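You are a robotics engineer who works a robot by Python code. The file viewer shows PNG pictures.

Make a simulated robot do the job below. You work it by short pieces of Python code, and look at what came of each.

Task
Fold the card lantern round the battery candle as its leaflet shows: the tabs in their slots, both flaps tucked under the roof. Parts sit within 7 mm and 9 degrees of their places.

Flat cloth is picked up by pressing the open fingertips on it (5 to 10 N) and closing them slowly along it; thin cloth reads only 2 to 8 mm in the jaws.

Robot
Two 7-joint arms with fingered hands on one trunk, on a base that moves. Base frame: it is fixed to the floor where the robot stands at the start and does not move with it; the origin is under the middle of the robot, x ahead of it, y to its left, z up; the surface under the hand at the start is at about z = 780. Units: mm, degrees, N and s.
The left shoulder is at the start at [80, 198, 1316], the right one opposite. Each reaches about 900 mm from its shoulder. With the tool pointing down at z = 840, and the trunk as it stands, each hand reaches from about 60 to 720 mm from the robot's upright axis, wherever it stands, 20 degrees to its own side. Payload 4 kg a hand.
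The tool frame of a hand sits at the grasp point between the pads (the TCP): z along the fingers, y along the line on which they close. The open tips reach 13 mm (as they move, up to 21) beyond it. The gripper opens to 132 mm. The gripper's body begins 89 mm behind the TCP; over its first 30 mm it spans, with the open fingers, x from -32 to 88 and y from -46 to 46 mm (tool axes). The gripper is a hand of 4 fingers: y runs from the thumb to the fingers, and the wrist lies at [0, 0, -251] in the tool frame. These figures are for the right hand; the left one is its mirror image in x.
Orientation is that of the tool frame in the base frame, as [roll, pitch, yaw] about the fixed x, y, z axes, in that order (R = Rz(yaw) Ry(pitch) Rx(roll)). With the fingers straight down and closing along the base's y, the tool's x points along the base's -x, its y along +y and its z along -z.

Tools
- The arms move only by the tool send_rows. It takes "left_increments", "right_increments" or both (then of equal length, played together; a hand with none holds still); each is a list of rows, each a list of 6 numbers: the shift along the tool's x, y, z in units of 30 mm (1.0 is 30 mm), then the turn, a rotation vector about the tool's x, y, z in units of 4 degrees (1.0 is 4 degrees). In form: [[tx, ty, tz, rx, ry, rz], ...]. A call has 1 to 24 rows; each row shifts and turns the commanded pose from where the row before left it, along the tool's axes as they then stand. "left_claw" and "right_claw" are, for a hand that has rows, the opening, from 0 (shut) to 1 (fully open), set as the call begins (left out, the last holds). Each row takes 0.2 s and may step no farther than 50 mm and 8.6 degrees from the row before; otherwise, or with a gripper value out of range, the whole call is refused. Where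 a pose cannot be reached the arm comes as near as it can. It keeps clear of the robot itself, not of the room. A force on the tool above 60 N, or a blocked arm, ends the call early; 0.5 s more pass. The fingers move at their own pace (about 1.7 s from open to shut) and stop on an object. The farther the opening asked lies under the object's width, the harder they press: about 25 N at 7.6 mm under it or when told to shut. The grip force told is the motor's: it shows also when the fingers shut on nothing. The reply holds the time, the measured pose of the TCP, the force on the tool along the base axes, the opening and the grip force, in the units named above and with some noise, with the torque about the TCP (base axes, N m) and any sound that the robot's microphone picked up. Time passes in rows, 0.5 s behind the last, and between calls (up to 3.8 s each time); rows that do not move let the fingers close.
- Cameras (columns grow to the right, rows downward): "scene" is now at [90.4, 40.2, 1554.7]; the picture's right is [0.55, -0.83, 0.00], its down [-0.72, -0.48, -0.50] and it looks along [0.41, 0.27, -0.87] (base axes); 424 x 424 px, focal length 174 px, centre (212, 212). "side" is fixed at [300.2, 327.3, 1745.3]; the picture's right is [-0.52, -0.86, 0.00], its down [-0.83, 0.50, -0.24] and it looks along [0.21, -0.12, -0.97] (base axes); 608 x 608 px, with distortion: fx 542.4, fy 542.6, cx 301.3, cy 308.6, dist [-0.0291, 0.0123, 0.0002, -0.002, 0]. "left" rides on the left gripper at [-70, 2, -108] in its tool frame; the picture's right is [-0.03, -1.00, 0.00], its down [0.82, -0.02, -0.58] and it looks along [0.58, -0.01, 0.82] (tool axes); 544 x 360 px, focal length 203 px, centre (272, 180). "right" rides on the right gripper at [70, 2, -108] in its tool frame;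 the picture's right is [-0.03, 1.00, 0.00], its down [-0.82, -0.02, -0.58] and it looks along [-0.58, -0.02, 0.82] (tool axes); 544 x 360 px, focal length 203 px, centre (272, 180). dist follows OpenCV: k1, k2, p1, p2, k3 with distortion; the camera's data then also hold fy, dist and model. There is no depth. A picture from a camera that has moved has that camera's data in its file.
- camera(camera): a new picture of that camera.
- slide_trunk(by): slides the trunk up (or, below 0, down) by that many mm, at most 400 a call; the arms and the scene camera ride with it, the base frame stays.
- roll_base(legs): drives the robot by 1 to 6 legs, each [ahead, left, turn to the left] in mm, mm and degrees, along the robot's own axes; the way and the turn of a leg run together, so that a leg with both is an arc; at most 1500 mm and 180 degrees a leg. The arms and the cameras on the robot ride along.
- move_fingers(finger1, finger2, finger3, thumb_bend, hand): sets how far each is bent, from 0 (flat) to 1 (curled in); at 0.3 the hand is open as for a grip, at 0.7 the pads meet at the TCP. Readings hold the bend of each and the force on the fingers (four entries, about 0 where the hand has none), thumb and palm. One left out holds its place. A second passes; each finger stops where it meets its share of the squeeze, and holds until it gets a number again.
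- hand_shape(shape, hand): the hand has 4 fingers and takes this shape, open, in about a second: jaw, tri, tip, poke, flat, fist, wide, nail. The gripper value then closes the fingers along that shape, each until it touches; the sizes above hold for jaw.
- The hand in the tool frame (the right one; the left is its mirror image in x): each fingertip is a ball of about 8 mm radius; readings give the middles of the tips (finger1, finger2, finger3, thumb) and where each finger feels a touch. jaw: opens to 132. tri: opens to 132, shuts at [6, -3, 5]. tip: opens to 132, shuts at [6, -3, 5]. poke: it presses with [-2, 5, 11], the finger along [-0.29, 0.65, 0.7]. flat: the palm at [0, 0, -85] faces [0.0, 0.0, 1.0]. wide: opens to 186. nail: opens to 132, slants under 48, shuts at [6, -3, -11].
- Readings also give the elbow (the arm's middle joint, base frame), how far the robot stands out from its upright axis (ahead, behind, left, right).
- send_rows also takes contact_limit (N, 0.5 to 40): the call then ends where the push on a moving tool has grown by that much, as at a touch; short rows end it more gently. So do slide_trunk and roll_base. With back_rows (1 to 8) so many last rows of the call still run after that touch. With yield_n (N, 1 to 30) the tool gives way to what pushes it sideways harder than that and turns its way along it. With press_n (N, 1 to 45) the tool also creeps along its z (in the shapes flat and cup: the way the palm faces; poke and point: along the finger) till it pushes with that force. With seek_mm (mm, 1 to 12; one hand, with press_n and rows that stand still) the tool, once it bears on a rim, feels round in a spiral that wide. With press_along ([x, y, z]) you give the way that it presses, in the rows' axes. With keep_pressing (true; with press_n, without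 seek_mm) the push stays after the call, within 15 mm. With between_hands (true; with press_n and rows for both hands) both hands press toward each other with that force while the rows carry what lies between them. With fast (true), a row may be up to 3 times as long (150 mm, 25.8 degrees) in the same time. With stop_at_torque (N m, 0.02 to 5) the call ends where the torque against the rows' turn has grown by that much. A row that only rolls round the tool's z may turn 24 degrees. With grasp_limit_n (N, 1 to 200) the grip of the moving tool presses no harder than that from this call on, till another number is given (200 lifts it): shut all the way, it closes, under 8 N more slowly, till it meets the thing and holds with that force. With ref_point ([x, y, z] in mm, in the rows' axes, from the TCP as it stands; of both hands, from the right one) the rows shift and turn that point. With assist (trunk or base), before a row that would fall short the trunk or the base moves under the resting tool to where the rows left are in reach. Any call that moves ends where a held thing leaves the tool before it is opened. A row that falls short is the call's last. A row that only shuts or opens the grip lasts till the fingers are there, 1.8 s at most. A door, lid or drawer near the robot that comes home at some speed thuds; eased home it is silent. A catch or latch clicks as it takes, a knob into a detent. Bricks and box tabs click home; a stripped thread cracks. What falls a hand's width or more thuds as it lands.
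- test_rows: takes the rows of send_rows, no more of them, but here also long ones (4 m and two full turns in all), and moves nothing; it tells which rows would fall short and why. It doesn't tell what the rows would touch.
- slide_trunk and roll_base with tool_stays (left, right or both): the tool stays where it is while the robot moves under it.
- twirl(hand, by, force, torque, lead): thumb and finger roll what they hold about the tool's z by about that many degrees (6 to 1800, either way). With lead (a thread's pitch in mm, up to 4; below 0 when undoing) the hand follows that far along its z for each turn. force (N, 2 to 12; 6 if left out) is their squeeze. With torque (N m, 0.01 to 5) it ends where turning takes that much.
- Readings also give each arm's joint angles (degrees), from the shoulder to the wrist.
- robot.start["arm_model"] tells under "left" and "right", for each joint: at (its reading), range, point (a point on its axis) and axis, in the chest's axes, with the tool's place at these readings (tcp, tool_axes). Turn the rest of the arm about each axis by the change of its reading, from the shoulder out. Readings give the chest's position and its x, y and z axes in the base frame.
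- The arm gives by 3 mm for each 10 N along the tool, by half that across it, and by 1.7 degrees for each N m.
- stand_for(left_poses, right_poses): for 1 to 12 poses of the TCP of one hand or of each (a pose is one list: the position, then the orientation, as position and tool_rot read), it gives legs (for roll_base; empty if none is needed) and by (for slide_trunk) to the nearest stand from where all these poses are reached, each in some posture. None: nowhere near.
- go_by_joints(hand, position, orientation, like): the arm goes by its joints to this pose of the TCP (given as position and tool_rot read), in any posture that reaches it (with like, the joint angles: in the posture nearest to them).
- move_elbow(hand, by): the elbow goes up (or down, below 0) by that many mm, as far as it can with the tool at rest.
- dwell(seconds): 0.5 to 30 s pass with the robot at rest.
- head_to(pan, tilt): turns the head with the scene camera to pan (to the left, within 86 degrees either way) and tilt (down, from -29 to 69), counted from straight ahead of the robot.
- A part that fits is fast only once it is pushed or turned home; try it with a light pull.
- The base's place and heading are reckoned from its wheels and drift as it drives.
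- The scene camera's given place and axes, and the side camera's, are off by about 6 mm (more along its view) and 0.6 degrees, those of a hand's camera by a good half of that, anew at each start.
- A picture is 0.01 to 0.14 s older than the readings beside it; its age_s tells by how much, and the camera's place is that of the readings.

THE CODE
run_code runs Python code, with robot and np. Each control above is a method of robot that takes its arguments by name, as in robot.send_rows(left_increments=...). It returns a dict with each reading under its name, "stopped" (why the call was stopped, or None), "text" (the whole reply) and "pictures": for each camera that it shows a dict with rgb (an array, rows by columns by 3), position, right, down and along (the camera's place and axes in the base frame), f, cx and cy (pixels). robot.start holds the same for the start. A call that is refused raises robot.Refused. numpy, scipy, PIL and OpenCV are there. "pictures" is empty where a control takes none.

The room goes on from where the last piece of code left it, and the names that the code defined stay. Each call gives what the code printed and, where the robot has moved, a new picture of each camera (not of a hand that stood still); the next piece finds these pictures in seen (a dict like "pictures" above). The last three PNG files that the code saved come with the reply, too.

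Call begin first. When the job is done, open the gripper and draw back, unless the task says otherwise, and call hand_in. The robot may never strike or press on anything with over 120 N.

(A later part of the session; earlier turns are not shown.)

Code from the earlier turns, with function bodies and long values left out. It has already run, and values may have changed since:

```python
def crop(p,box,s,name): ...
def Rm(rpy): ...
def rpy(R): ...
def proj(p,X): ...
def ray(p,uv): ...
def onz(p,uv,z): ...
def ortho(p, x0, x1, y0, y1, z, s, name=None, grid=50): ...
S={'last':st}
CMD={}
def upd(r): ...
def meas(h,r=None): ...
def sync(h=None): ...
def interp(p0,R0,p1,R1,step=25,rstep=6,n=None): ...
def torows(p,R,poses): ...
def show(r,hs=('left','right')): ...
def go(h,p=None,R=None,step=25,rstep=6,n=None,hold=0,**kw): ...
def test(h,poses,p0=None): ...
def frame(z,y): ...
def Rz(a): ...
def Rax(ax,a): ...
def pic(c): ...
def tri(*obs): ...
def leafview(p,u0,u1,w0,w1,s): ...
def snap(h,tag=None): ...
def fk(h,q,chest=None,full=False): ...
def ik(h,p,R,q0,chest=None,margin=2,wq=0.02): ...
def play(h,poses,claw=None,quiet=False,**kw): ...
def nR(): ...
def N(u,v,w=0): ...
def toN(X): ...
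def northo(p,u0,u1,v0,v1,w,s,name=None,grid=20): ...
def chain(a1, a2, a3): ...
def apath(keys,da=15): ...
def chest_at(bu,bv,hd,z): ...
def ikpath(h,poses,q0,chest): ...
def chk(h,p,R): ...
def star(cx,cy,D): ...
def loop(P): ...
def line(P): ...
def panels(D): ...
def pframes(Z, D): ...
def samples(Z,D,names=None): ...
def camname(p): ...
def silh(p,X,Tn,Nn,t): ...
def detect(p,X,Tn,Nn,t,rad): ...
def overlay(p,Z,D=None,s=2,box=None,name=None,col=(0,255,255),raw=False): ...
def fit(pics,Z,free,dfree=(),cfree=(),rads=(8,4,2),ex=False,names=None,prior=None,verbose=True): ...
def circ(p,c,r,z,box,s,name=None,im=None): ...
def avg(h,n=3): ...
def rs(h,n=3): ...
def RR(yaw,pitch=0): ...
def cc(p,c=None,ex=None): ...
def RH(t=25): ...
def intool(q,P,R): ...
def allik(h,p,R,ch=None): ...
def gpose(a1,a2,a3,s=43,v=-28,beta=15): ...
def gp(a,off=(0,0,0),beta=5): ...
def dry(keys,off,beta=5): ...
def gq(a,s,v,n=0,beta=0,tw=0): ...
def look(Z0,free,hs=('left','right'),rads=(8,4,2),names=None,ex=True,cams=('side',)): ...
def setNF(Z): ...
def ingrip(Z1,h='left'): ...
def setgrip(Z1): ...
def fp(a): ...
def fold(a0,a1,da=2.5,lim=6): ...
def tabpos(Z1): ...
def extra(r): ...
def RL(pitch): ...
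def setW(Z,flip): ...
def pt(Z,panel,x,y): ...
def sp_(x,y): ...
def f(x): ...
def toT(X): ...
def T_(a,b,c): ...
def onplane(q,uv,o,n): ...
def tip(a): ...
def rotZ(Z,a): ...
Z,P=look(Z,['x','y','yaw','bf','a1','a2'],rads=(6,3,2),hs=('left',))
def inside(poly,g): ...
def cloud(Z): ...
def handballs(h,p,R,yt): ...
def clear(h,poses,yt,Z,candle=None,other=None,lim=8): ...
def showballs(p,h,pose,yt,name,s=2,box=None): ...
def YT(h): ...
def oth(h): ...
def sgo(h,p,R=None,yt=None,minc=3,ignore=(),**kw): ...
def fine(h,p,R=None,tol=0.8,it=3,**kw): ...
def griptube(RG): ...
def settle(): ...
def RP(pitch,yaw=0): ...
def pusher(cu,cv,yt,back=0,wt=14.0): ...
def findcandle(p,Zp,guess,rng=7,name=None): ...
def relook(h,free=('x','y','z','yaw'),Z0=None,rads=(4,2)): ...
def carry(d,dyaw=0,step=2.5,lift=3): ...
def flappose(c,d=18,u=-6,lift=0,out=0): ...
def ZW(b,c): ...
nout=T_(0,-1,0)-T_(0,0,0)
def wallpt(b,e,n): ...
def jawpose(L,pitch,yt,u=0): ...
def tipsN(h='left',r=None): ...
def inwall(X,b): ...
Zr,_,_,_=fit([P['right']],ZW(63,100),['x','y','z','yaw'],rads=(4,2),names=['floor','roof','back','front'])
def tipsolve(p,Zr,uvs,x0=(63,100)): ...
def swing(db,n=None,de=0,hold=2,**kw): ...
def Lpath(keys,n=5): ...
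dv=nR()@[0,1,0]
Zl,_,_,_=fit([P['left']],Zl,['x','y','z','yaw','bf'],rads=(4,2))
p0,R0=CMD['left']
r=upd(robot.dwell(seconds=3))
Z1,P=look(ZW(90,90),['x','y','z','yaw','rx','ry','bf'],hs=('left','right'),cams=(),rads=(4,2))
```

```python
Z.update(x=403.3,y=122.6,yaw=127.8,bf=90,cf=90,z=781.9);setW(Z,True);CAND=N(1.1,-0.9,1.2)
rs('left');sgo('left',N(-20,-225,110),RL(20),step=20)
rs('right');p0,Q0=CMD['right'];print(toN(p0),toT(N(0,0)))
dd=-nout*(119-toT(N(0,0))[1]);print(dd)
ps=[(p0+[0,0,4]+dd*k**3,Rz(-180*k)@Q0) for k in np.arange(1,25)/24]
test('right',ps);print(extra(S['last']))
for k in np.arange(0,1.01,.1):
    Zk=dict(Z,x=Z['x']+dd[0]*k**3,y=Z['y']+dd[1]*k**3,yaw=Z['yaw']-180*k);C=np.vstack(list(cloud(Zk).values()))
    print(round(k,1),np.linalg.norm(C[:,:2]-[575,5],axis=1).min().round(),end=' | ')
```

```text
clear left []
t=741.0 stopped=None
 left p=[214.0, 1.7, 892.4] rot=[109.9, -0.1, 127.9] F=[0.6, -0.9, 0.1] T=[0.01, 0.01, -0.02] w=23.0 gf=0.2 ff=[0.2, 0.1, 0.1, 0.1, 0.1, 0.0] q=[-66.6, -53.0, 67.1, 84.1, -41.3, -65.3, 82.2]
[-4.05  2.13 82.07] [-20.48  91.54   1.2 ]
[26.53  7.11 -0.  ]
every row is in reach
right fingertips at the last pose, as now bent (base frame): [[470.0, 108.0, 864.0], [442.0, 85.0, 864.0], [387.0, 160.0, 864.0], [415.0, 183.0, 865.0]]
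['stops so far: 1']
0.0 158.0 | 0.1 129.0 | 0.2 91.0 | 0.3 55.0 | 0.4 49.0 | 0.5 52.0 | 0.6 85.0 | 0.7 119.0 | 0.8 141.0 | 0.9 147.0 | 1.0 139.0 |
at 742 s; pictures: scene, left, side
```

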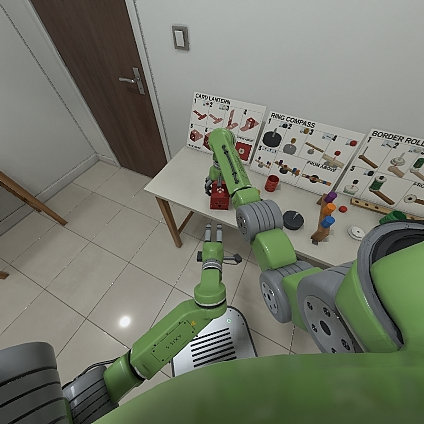

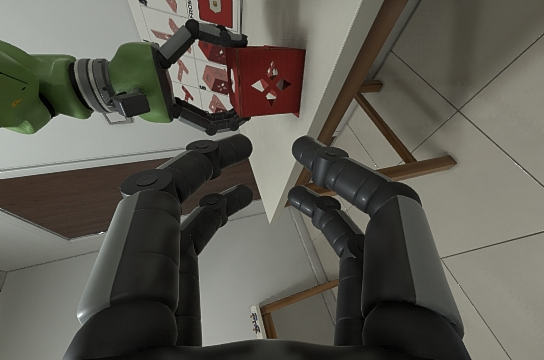

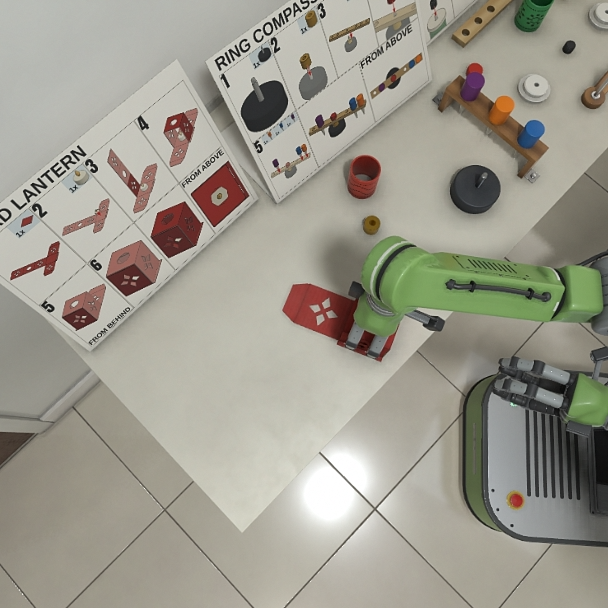

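```python
rs('right');p0,Q0=CMD['right'];c0=N(0,0);off=np.r_[(p0-c0)[:2],0]
go('right',p0+[0,0,4.5],n=3,quiet=True)
ps=[]
for k in np.arange(1,73)/72:
    Q=Rz(-180*k);c=c0+dd*k**3;ps.append((np.r_[(c+Q@off)[:2],p0[2]+4.5],Q@Q0))
r=play('right',ps[:36],contact_limit=4);print(extra(r))
assert not r['stopped'] and not r.get('short')
pm=pic('side');crop(pm,(240,180,480,420),3,'a.png')
r=play('right',ps[36:]+[ps[-1]]*2,contact_limit=4);print(extra(r))
assert not r['stopped'] and not r.get('short')
Zn=dict(Z,x=Z['x']+dd[0],y=Z['y']+dd[1],yaw=Z['yaw']-180,z=786)
Z1,P=look(Zn,['x','y','z','yaw','rx','ry','bn'],hs=('left','right'))
overlay(P['left'],Z1,s=2,name='b.png');overlay(P['right'],Z1,s=2,name='c.png')
```

```text
t=753.3 stopped=None
 right p=[410.5, 122.4, 869.2] rot=[-179.9, -0.3, 126.3] F=[0.2, 0.0, -0.4] T=[0.01, 0.0, 0.04] w=77.5 gf=6.0 ff=[5.0, 5.1, 6.4, 0.0, 3.6, 0.0] q=[0.2, 21.3, 67.7, 14.3, 47.2, -129.8, 66.1]
["right joints allow a turn about the tool's z of: [110.0, -260.0]", 'stops so far: 1']
t=761.5 stopped=None
 right p=[430.0, 123.8, 870.7] rot=[-179.8, -0.3, 36.5] F=[0.2, -1.5, 0.1] T=[-0.01, -0.01, -0.01] w=77.5 gf=5.3 ff=[4.9, 5.2, 6.4, 0.1, 3.6, 0.1] q=[1.7, 27.4, 69.3, 3.3, 43.2, -123.8, 150.5]
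["right joints allow a turn about the tool's z of: [20.0, -350.0]", 'stops so far: 1']
{'x': 430.34, 'y': 126.02, 'z': 786.22, 'yaw': -51.45, 'rx': -0.77, 'ry': 0.34, 'bn': -1.92} n [229, 211, 97] med [0.22, 0.36, 1.2]
at 762 s; pictures: scene, right, side, a.png, b.png, c.png
```

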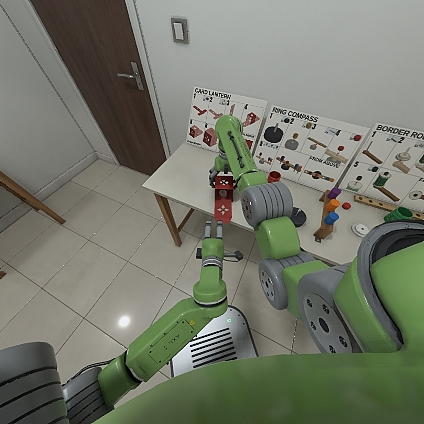

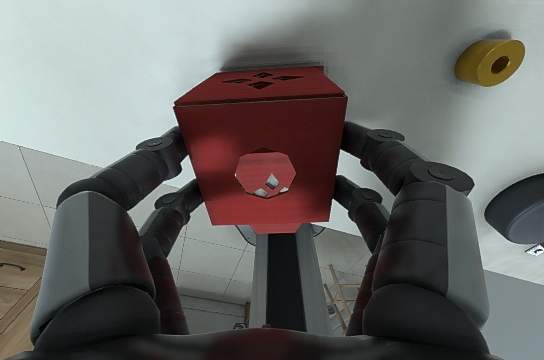

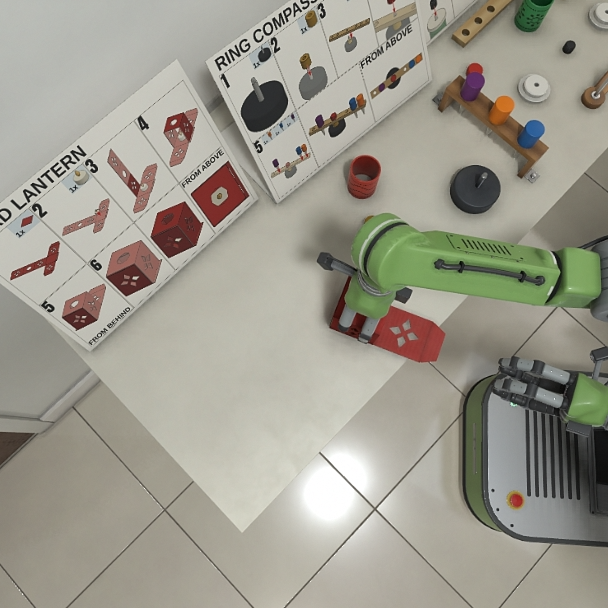

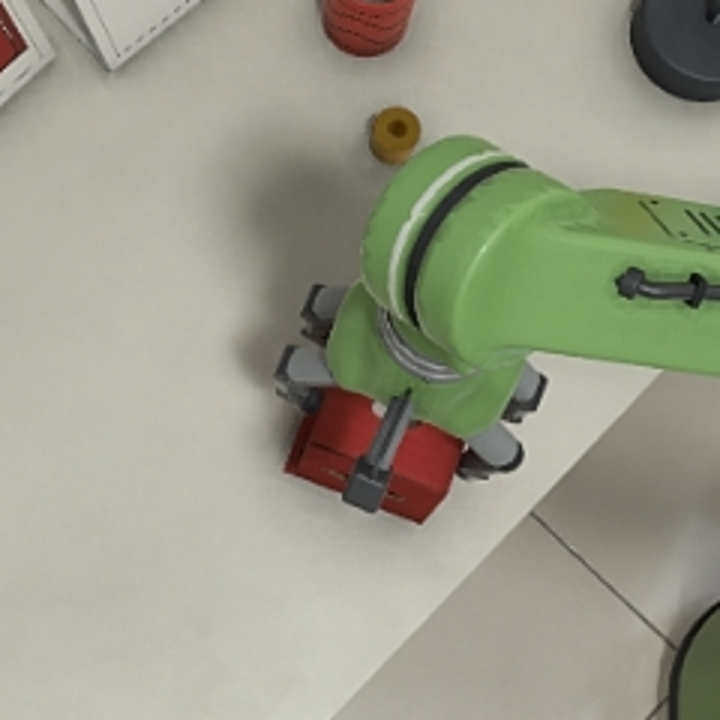

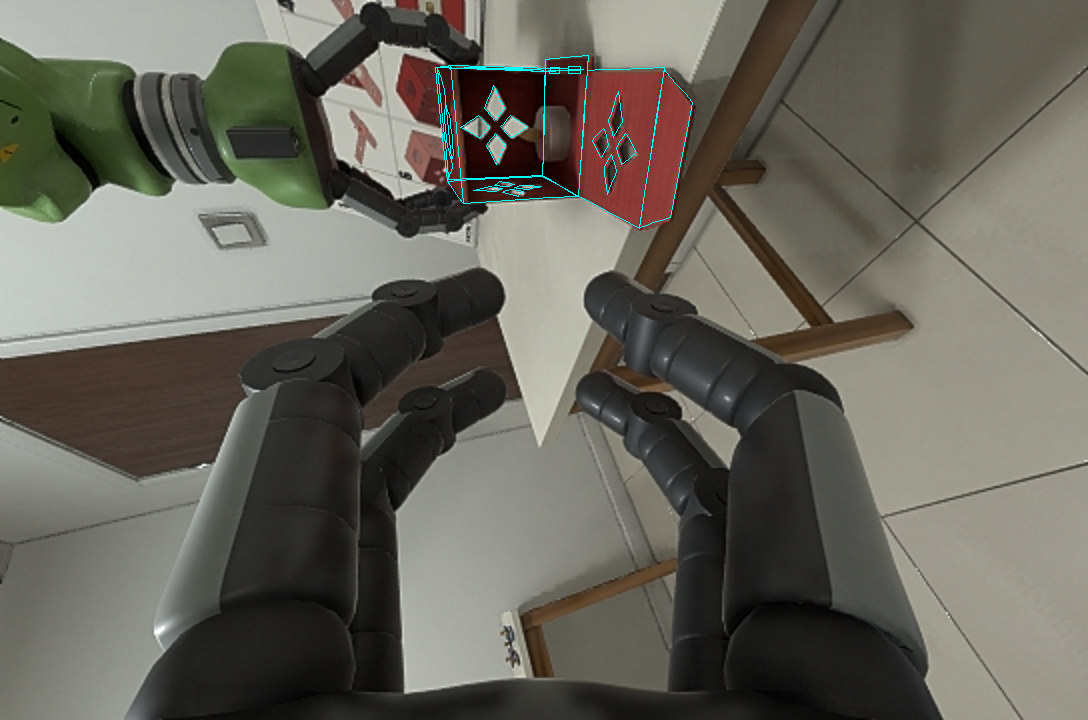

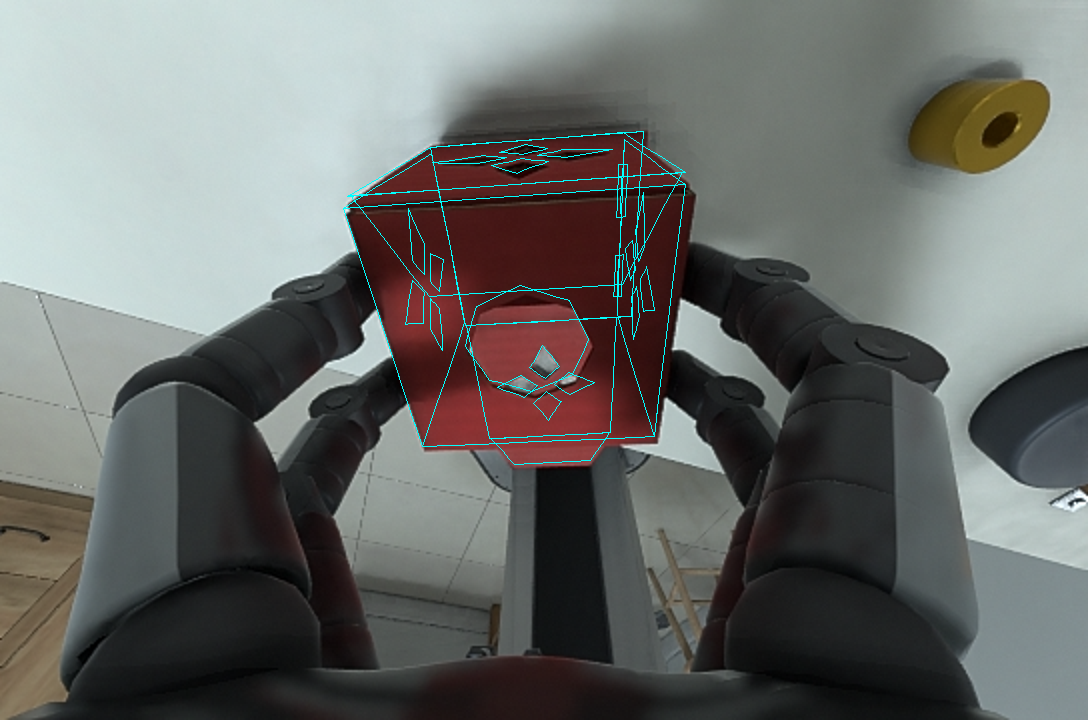

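```python
pm,_=rs('right',2);go('right',np.r_[pm[:2],866.0],n=4,hold=1,quiet=True);settle()
Z.update(x=Z1['x'],y=Z1['y'],yaw=Z1['yaw'],z=781.9,bn=0,cn=0);setW(Z,False);CAND=N(-1.1,0.9,1.2)
WK={'b':'bn','c':'cn','wall':'near','flap':'nearflap'}
r=go('right',claw=0.85,hold=5);rs('right')
p0,Q0=CMD['right']
sgo('right',p0+[0,0,70],step=8,contact_limit=4)
RPark=frame([0,0,-1],nR()@[0,1,0]);print(rpy(RPark),rpy(Q0))
Z1,P=look(Z,['x','y','yaw','bf','bn'],hs=('left','right'))
overlay(P['left'],Z1,s=5,box=(200,20,360,130),name='a.png');overlay(P['right'],Z1,s=2,name='b.png')
```

```text
settled [430.0, 124.0, 865.4] [0.64, 0.08, 0.84]
t=767.7 stopped=None
 right p=[429.9, 124.0, 865.1] rot=[-179.8, -0.3, 36.6] F=[-0.3, 0.0, -0.1] T=[0.02, -0.03, 0.0] w=112.5 gf=0.0 ff=[0.0, 0.1, 0.1, 0.0, 0.0, 0.0] q=[1.7, 26.8, 69.2, 3.6, 42.8, -123.2, 150.2]
clear right []
t=772.5 stopped=None
 right p=[431.9, 122.2, 935.6] rot=[-179.8, -0.3, 36.6] F=[-0.2, -0.1, 0.6] T=[-0.03, 0.0, 0.04] w=112.5 gf=0.1 ff=[0.1, 0.0, 0.1, 0.0, 0.0, 0.0] q=[1.7, 32.7, 72.5, 1.1, 50.0, -134.4, 157.3]
[-180.      0.    128.55] [-179.8   -0.3   36.6]
{'x': 429.4, 'y': 125.87, 'yaw': -52.15, 'bf': 91.64, 'bn': -0.28} n [212, 246, 134] med [0.36, 0.3, 0.45]
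at 772 s; pictures: scene, right, side, a.png, b.png
```

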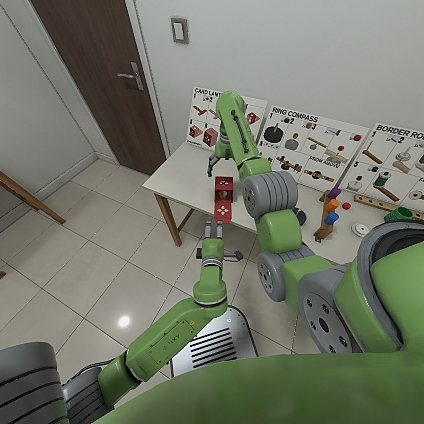

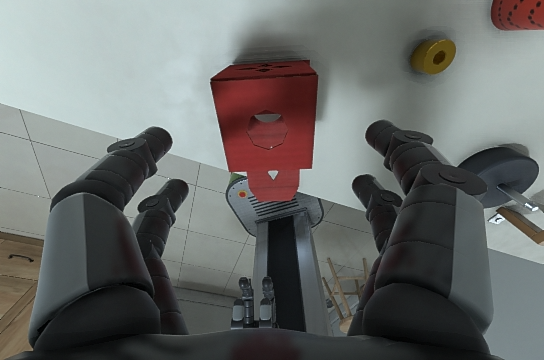

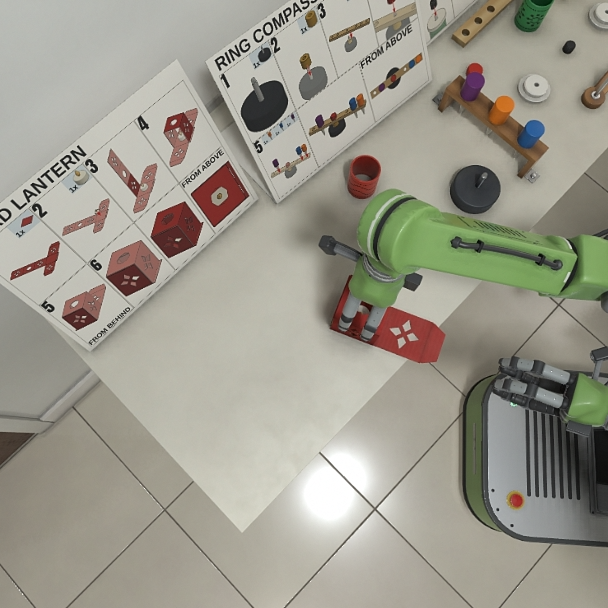

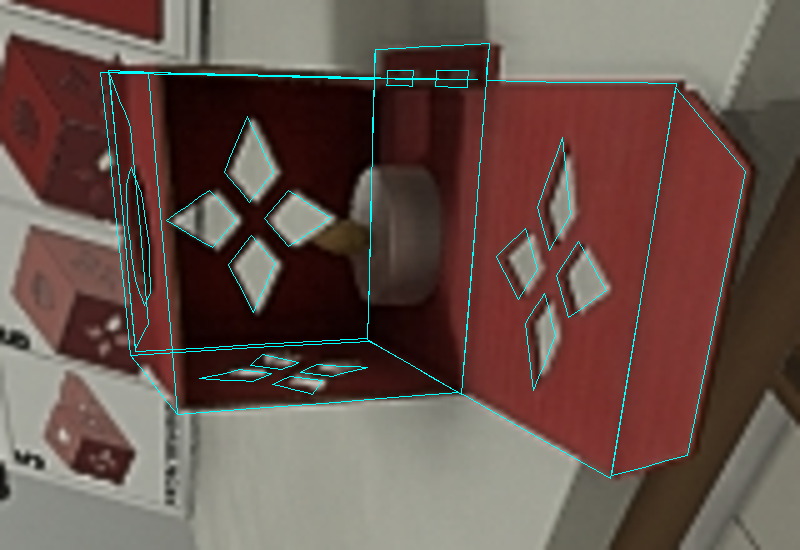

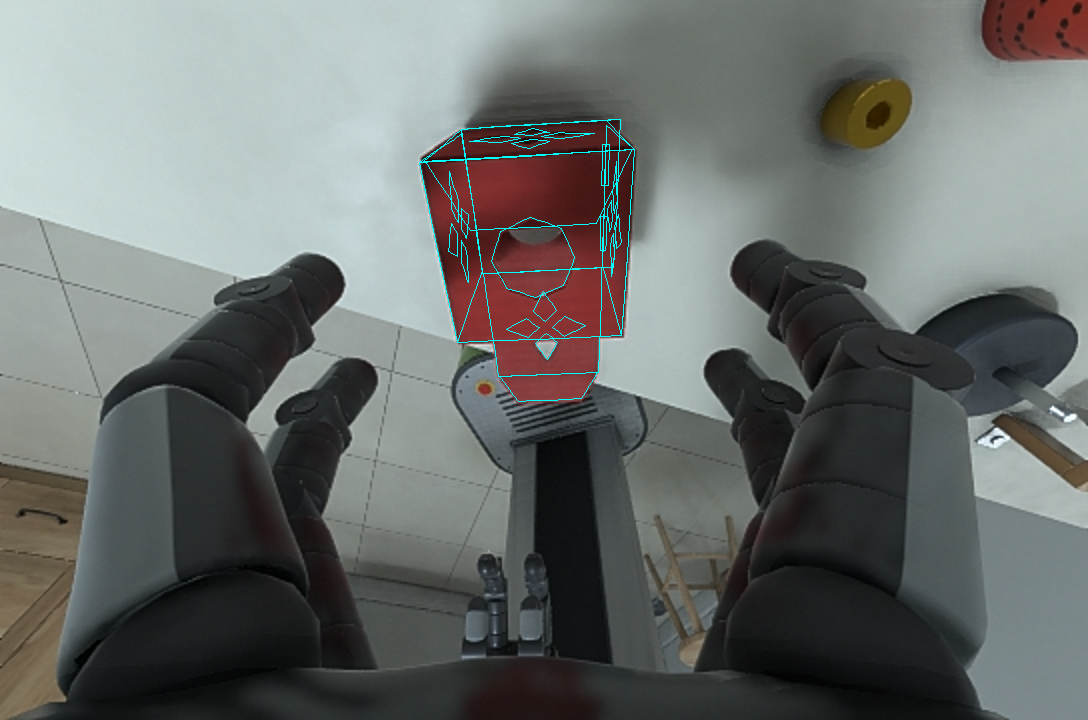

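```python
Z.update(x=Z1['x'],y=Z1['y'],yaw=Z1['yaw']);setW(Z,False)
RGn=frame([0,0,-1],nR()@[-1,0,0]);RGf=frame([0,0,-1],nR()@[1,0,0])
rs('right');Q0=CMD['right'][1]
sgo('right',N(60,10,175),Rz(90)@Q0,step=20,minc=10)
sgo('right',N(200,30,175),RGn,step=20,minc=10)
rs('left');sgo('left',N(-50,-185,95),RL(25),step=20,minc=10)
Z1,P=look(Z,['x','y','yaw','bf','bn'],hs=('left','right'))
pl,Zl=relook('left',Z0=Z1)
overlay(pl,Zl,s=4,box=(180,0,420,180),name='a.png');cd=findcandle(pl,Zl,(0,0),name='b.png');overlay(P['side'],Z1,s=5,box=(310,260,470,380),name='c.png')
print(toT(np.array([Z1['x'],Z1['y'],782])))
```

```text
clear right []
t=777.4 stopped=None
 right p=[472.9, 84.5, 956.8] rot=[-179.9, -0.2, 126.3] F=[-0.1, 0.3, -0.5] T=[-0.02, -0.02, 0.0] w=112.5 gf=0.1 ff=[0.1, 0.0, 0.0, 0.0, 0.1, 0.0] q=[7.8, 32.3, 66.8, 14.6, 62.5, -150.4, 73.8]
clear right []
t=781.1 stopped=None
 right p=[574.6, -15.3, 957.2] rot=[179.6, -0.1, -142.5] F=[-0.7, -0.2, 0.2] T=[0.0, 0.0, 0.01] w=112.5 gf=0.1 ff=[0.1, 0.1, 0.1, 0.1, 0.1, 0.0] q=[22.5, 35.3, 57.4, 21.1, 62.8, -150.7, -31.7]
clear left []
t=783.9 stopped=None
 left p=[252.7, 49.5, 875.2] rot=[114.9, 0.5, 128.1] F=[-0.7, 0.1, -0.4] T=[-0.01, 0.03, 0.03] w=23.0 gf=0.1 ff=[0.0, 0.0, 0.0, 0.0, 0.1, 0.0] q=[-54.2, -48.4, 75.3, 72.3, -30.1, -57.5, 66.7]
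{'x': 429.74, 'y': 125.8, 'yaw': -51.95, 'bf': 91.36, 'bn': -0.39} n [210, 230, 160] med [0.28, 0.28, 0.29]
{'x': 429.26, 'y': 125.62, 'z': 780.4, 'yaw': -51.99} n [232] med [0.31]
candle in floor frame [-1.1  0.9]
[-16.73 117.9    1.3 ]
at 784 s; pictures: scene, right, left, side, a.png, b.png, c.png
```

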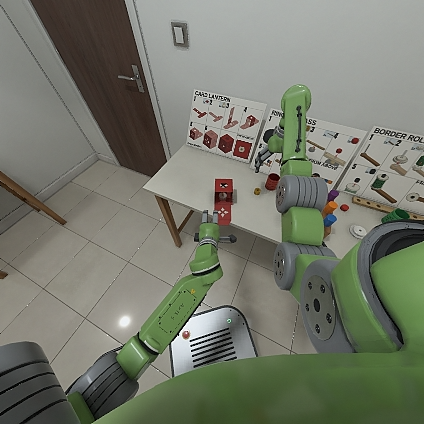

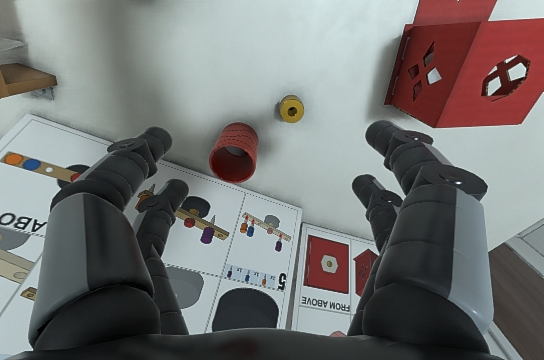

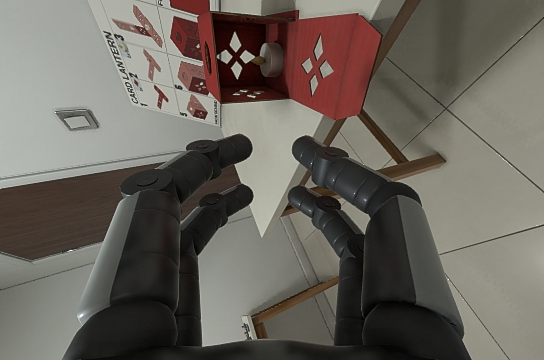

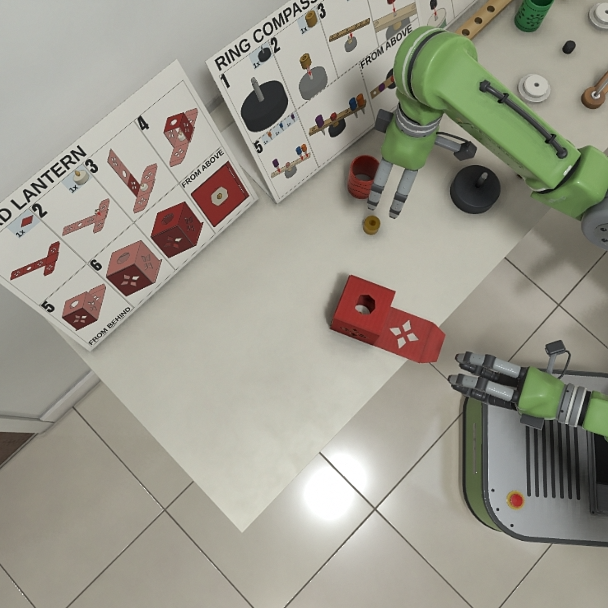

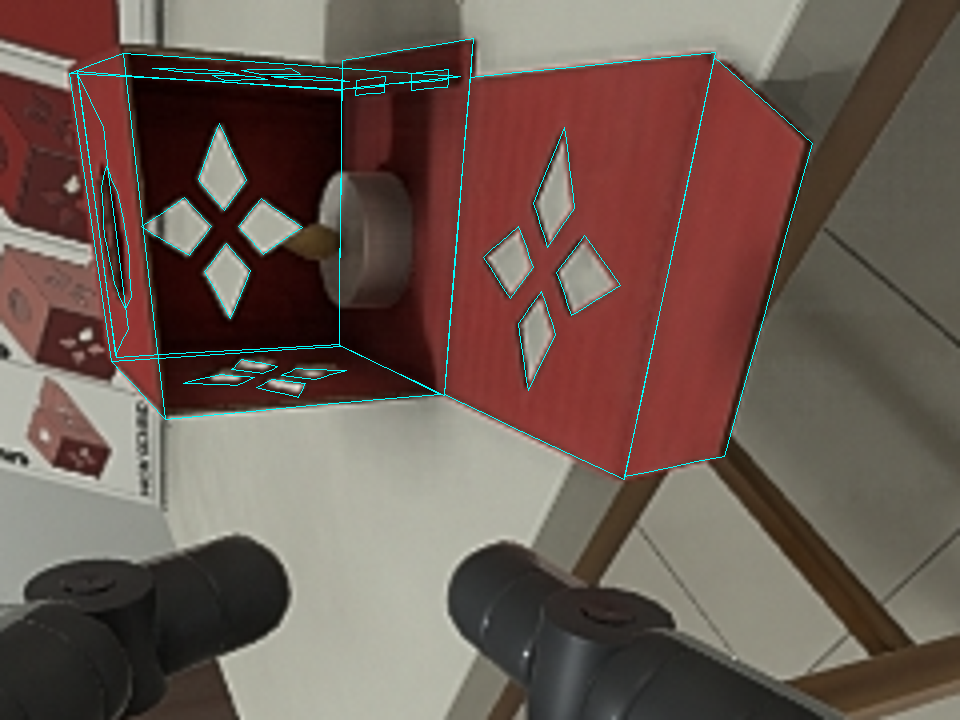

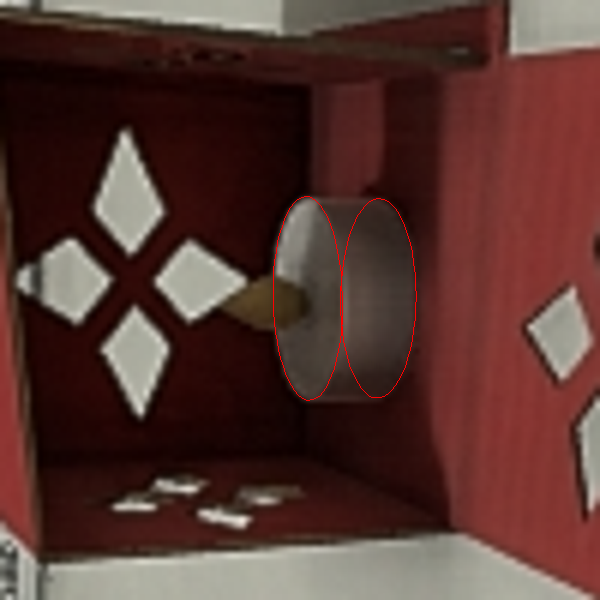

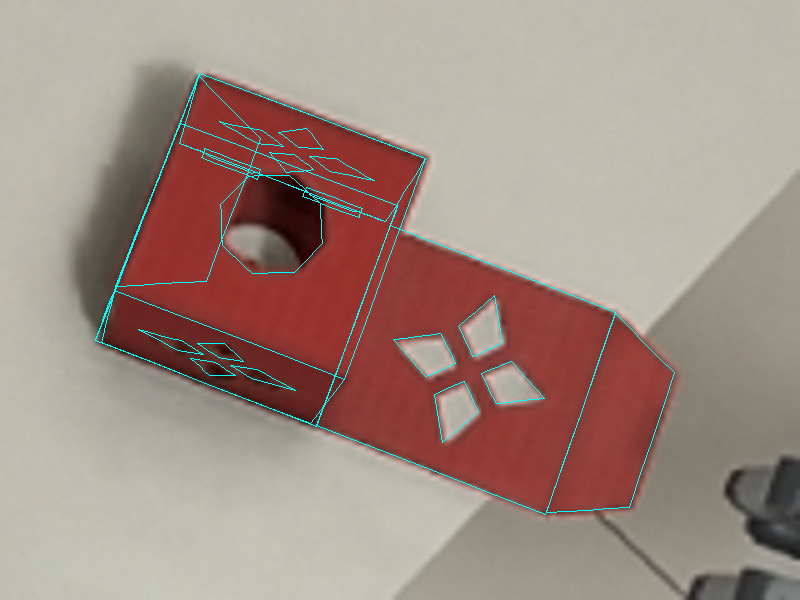

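```python
Z.update(x=429.6,y=125.7,yaw=-51.97,bf=91,bn=0,cn=0);setW(Z,False);CAND=N(-1.1,0.9,1.2)
rs('left')
p,R=flappose(0,out=60)
sgo('left',p+[0,0,45],RL(8),claw=0.17,step=15)
p,R=flappose(0,out=35)
sgo('left',p,R,step=8,contact_limit=4)
fine('left',p,R)
p,R=flappose(0,lift=1)
sgo('left',p,R,step=5,contact_limit=3,minc=2)
fine('left',p,R)
test('left',[flappose(c,lift=4) for c in np.arange(5,106,5)])
pl=pic('left');pl['hand']='left';overlay(pl,Z,s=3,box=(160,40,400,260),name='a.png');print(tipsN().round(1))
```

```text
clear left []
t=786.9 stopped=None
 left p=[256.4, -0.5, 827.4] rot=[98.3, -0.2, 127.9] F=[0.6, 0.2, -0.3] T=[0.03, -0.04, -0.03] w=23.1 gf=0.1 ff=[0.0, 0.0, 0.1, 0.0, 0.1, 0.0] q=[-67.1, -36.3, 52.4, 68.4, -68.6, -57.3, 105.2]
clear left []
t=790.0 stopped=None
 left p=[274.4, 17.1, 780.5] rot=[90.0, -0.1, 127.6] F=[-0.9, 0.2, 0.5] T=[0.03, -0.02, -0.02] w=23.1 gf=0.1 ff=[0.1, 0.1, 0.1, 0.0, 0.0, 0.0] q=[-63.5, -21.7, 35.6, 59.4, -91.0, -55.9, 127.8]
fine left [ 0.9 -0.9 -0.5]
clear left [(4.9, 'th', 'table', 4)]
t=798.3 stopped=None
 left p=[304.2, 35.1, 783.3] rot=[89.7, -0.5, 128.1] F=[0.4, -0.3, 0.2] T=[0.01, 0.01, -0.02] w=23.1 gf=0.1 ff=[0.1, 0.0, 0.0, 0.0, 0.0, 0.0] q=[-59.7, -15.4, 33.4, 55.5, -94.1, -52.3, 127.4]
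fine left [ 0.6  1.1 -0.1]
every row is in reach
left fingertips at the last pose, as now bent (base frame): [[352.0, 50.0, 799.0], [331.0, 79.0, 799.0], [301.0, 56.0, 809.0], [323.0, 27.0, 809.0]]
[[  13.4 -147.6   19.7]
 [ -23.9 -147.4   20.9]
 [ -23.4 -147.4  -18.5]
 [  12.  -147.2  -19.6]]
at 804 s; pictures: scene, left, side, a.png
```

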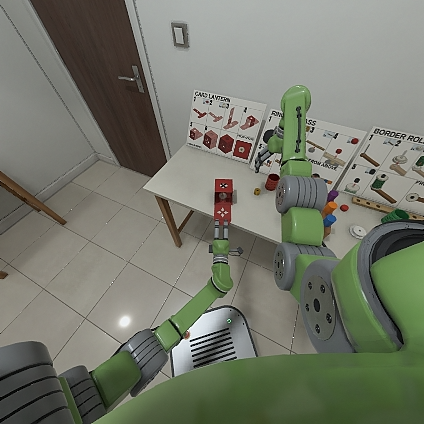

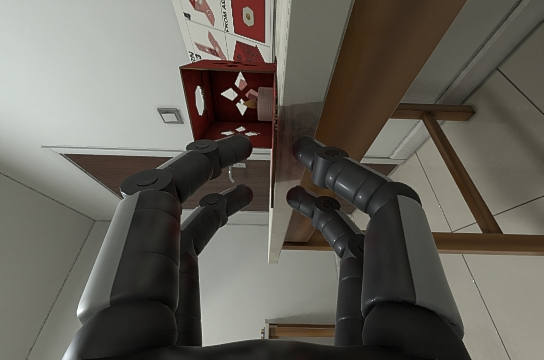

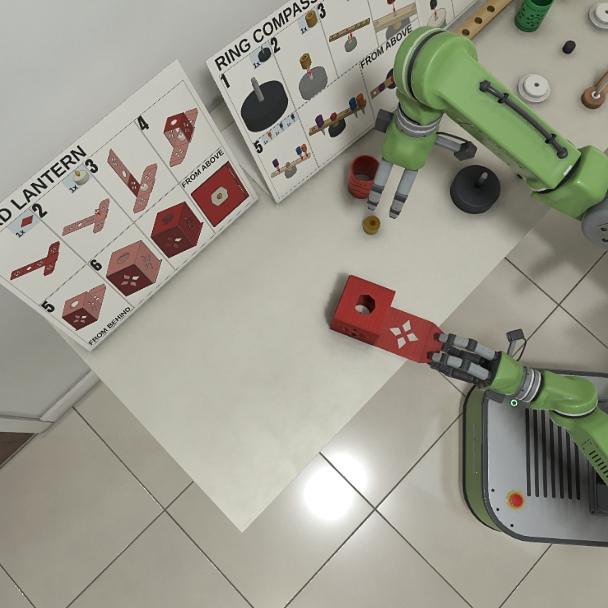

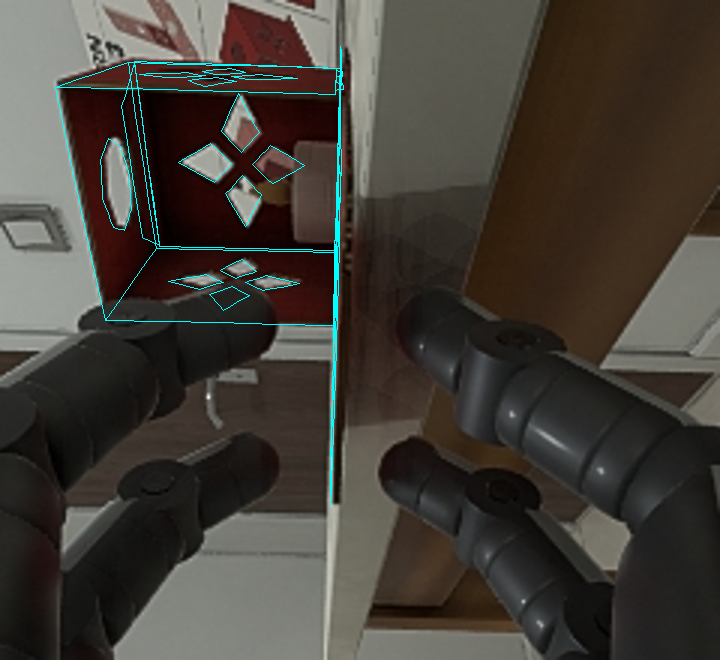

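```python
r=go('left',claw=0.0,hold=8,grasp_limit_n=12);print(r['left_fingertips'])
rs('left')
r=play('left',[flappose(c,lift=min(3,1.5+c/5)) for c in np.arange(0,46,3)]+[flappose(45,lift=3)],contact_limit=5)
assert not r['stopped'] and not r.get('short')
pl=pic('left');pl['hand']='left';Zl,_,_,_=fit([pl],ZW(2,43),['x','y','z','yaw','rx','bn'],rads=(6,3));overlay(pl,Zl,s=2,name='a.png')
assert abs(Zl['rx'])<3
ps=[flappose(c,lift=4) for c in np.arange(48,103,3)]
assert not [c for c in clear('left',ps,7,ZW(0,-90),CAND,oth('left')) if c[0]<3]
r=play('left',ps+[ps[-1]]*2,contact_limit=5)
assert not r['stopped'] and not r.get('short')
pl=pic('left');pl['hand']='left';Zl,_,_,_=fit([pl],ZW(2,100),['x','y','z','yaw','rx','bn'],rads=(6,3));overlay(pl,Zl,s=2,name='b.png')
ps=[flappose(c,lift=3) for c in np.arange(99,68,-3)]
r=play('left',ps+[ps[-1]],contact_limit=5)
r=go('left',claw=0.17,hold=4)
Z1,P=look(ZW(1,62),['x','y','yaw','bn','cn'],hs=('left','right'))
overlay(P['left'],Z1,s=2,name='c.png')
```

```text
t=807.2 stopped=None
 left p=[306.3, 36.1, 782.8] rot=[90.0, 0.2, 128.2] F=[-0.3, -0.3, 0.2] T=[0.07, 0.0, 0.01] w=0.0 gf=11.9 ff=[10.1, 10.3, 9.4, 0.1, 10.9, 0.0] q=[-59.6, -15.0, 33.1, 55.5, -94.0, -52.1, 128.1]
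[[-18.3, 7.6, 4.9], [17.7, 4.7, 4.7], [18.4, -6.7, 3.7], [-19.2, -6.3, 5.5]]
t=812.4 stopped=None
 left p=[310.3, 40.2, 800.5] rot=[134.8, 0.2, 127.9] F=[-0.1, 0.7, 0.0] T=[0.05, -0.02, 0.0] w=0.0 gf=12.1 ff=[10.0, 11.8, 10.9, 0.0, 10.7, 0.0] q=[-51.7, -25.9, 75.6, 45.2, -9.1, -68.1, 59.7]
{'x': 426.53, 'y': 128.12, 'z': 781.37, 'yaw': -49.93, 'rx': 1.1, 'bn': 4.76} n [169] med [0.34]
clear left []
t=817.6 stopped=None
 left p=[326.8, 51.8, 811.0] rot=[-168.1, 0.3, 128.2] F=[0.6, -0.2, -0.1] T=[0.03, -0.03, 0.02] w=0.0 gf=12.4 ff=[10.9, 11.0, 10.5, 0.0, 11.0, 0.0] q=[-38.3, 54.3, 29.4, 1.3, 44.1, -117.9, 60.6]
{'x': 427.25, 'y': 130.61, 'z': 782.22, 'yaw': -49.52, 'rx': -0.45, 'bn': 3.96} n [70] med [0.19]
t=820.5 stopped=None
 left p=[316.1, 43.6, 807.9] rot=[158.9, 0.4, 128.2] F=[-1.1, -0.3, -1.0] T=[-0.03, 0.0, 0.03] w=0.0 gf=12.1 ff=[10.5, 10.9, 10.8, 0.1, 10.8, 0.0] q=[-45.1, -1.7, 68.3, 38.9, 23.4, -104.4, 59.6]
t=823.1 stopped=None
 left p=[315.8, 43.6, 807.9] rot=[158.9, 0.3, 128.2] F=[-0.3, -0.5, 0.5] T=[0.01, 0.02, -0.01] w=20.5 gf=0.0 ff=[0.0, 0.0, 0.0, 0.1, 0.1, 0.0] q=[-45.1, -1.7, 68.3, 38.9, 23.4, -104.4, 59.6]
{'x': 424.68, 'y': 130.35, 'yaw': -49.57, 'bn': 0.63, 'cn': 61.13} n [179, 165, 150] med [0.55, 0.32, 0.22]
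at 823 s; pictures: scene, left, side, a.png, b.png, c.png
```

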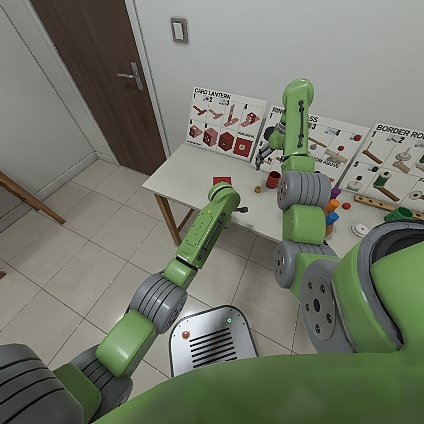

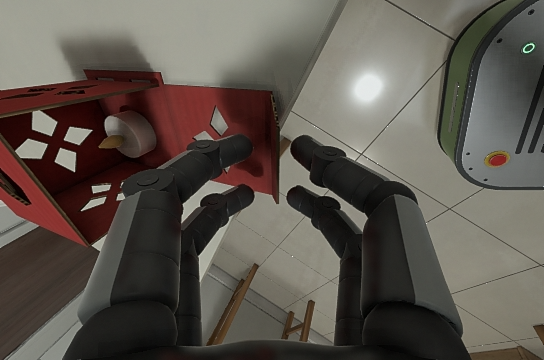

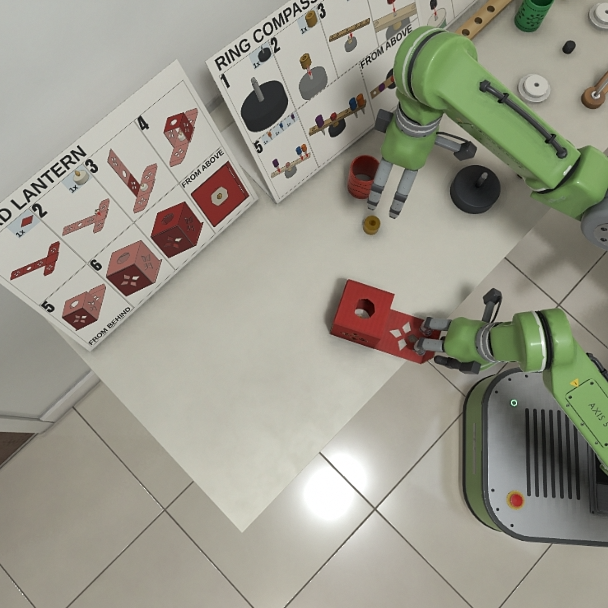

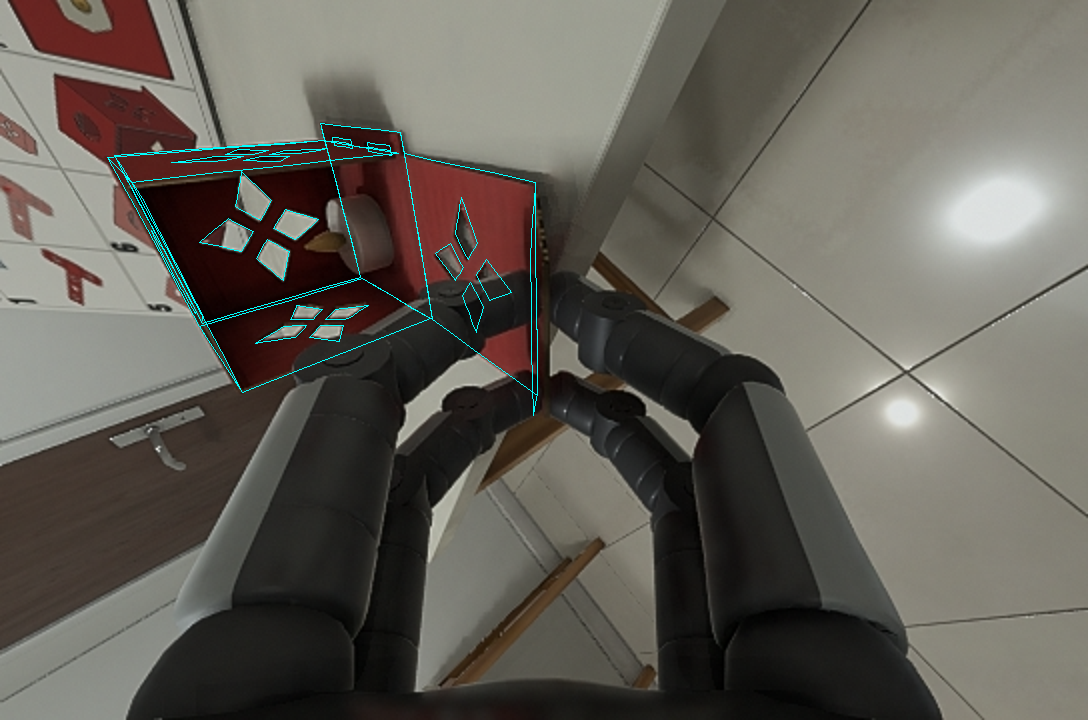

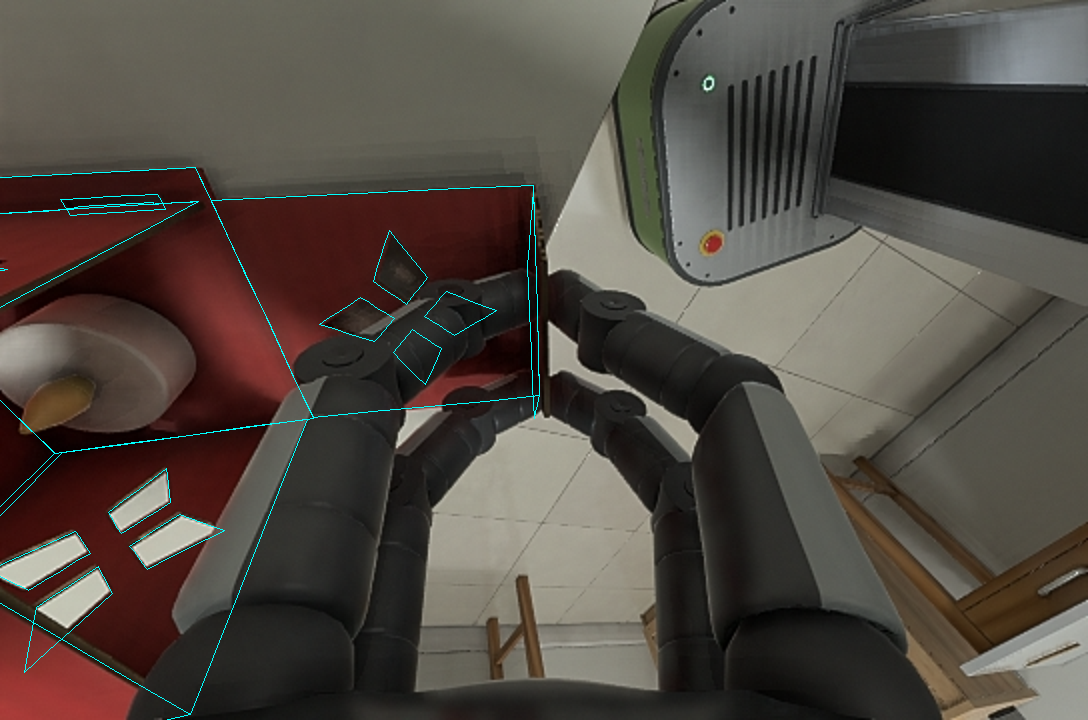

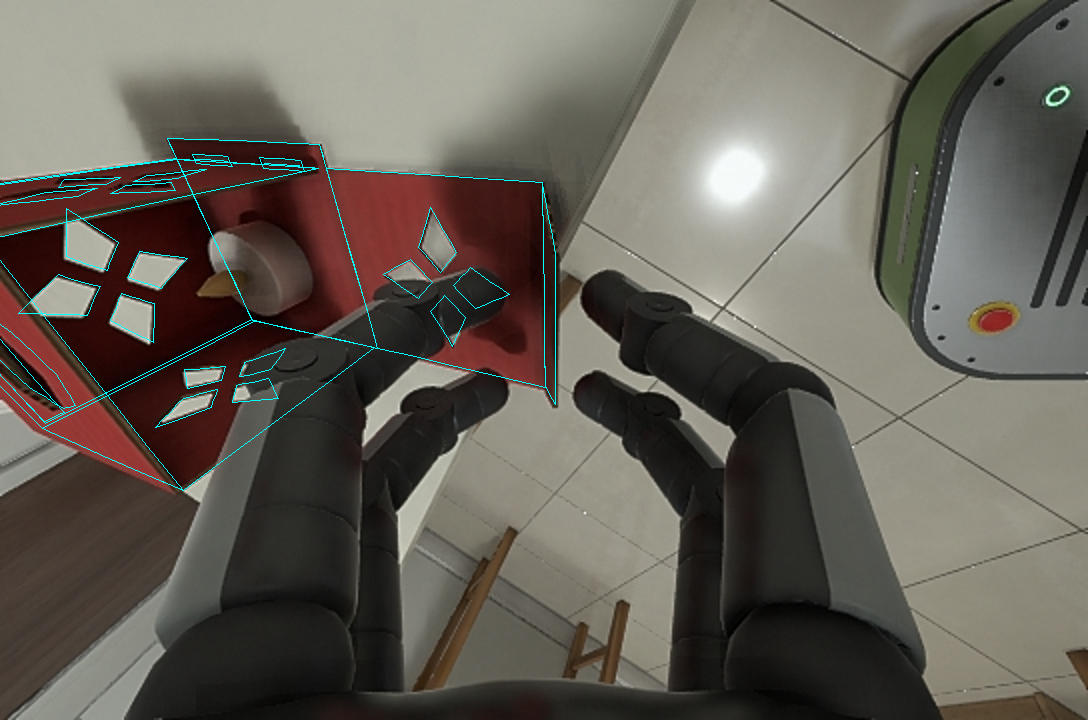

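```python
Z.update(x=Z1['x'],y=Z1['y'],yaw=Z1['yaw'],bn=0,cn=61);setW(Z,False);CAND=N(-1.1,0.9,1.2)
rs('left')
p,R=flappose(62,lift=2,out=25)
sgo('left',p,RL(64),step=4,rstep=2,contact_limit=3,minc=0.5)
sgo('left',N(0,-185,60),RL(35),step=12,rstep=5)
sgo('left',N(5,-215,38),RL(10),step=12,rstep=5)
RGn=frame([0,0,-1],nR()@[-1,0,0])
rs('right');sgo('right',N(0,0,150),RGn,step=20,minc=10)
fine('right',N(0,0,130),RGn,tol=1.5)
Z1,P=look(Z,['x','y','yaw','bn','cn'],hs=('left','right'))
overlay(P['left'],Z1,s=2,name='a.png');overlay(P['right'],Z1,s=2,name='b.png')
print(toT(N(0,0)),toT(N(18,-120)),toT(N(-18,-120)))
```

```text
clear left [(4.9, 'f3', 'nearflap', 0), (5.8, 'th', 'nearflap', 0)]
t=826.2 stopped=None
 left p=[302.7, 35.9, 825.5] rot=[154.1, -0.3, 130.0] F=[0.0, 0.1, 0.1] T=[0.0, 0.0, 0.01] w=20.5 gf=0.0 ff=[0.1, 0.0, 0.1, 0.0, 0.1, 0.0] q=[-47.6, -9.5, 72.7, 45.3, 19.0, -104.2, 63.0]
clear left []
t=828.0 stopped=None
 left p=[283.3, 12.0, 843.0] rot=[125.2, 0.0, 130.1] F=[0.2, -1.0, -0.1] T=[0.0, 0.0, -0.02] w=20.5 gf=0.2 ff=[0.0, 0.0, 0.1, 0.1, 0.1, 0.1] q=[-59.8, -32.1, 68.1, 68.5, -17.7, -76.6, 69.9]
clear left []
t=829.4 stopped=None
 left p=[264.3, -13.2, 820.0] rot=[99.9, -0.4, 130.0] F=[0.7, 1.2, 0.0] T=[-0.03, 0.03, -0.03] w=20.5 gf=0.1 ff=[0.0, 0.1, 0.1, 0.0, 0.0, 0.0] q=[-70.3, -31.3, 48.9, 69.7, -62.5, -64.4, 103.6]
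clear right []
t=833.7 stopped=None
 right p=[423.0, 130.4, 931.2] rot=[-179.7, 0.1, -139.4] F=[-0.8, -0.2, 0.5] T=[0.05, 0.0, -0.02] w=112.5 gf=0.1 ff=[0.1, 0.1, 0.1, 0.0, 0.0, 0.0] q=[0.3, 30.3, 62.8, 18.0, 56.6, -144.1, -18.3]
fine right [-1.1 -0.4  0.1]
{'x': 425.58, 'y': 130.27, 'yaw': -49.33, 'bn': 0.58, 'cn': 61.1} n [232, 165, 119] med [0.3, 0.26, 0.21]
[-22.43 114.19   1.2 ] [45.35 13.55  1.2 ] [12.84 -1.91  1.2 ]
at 840 s; pictures: scene, right, left, side, a.png, b.png
```

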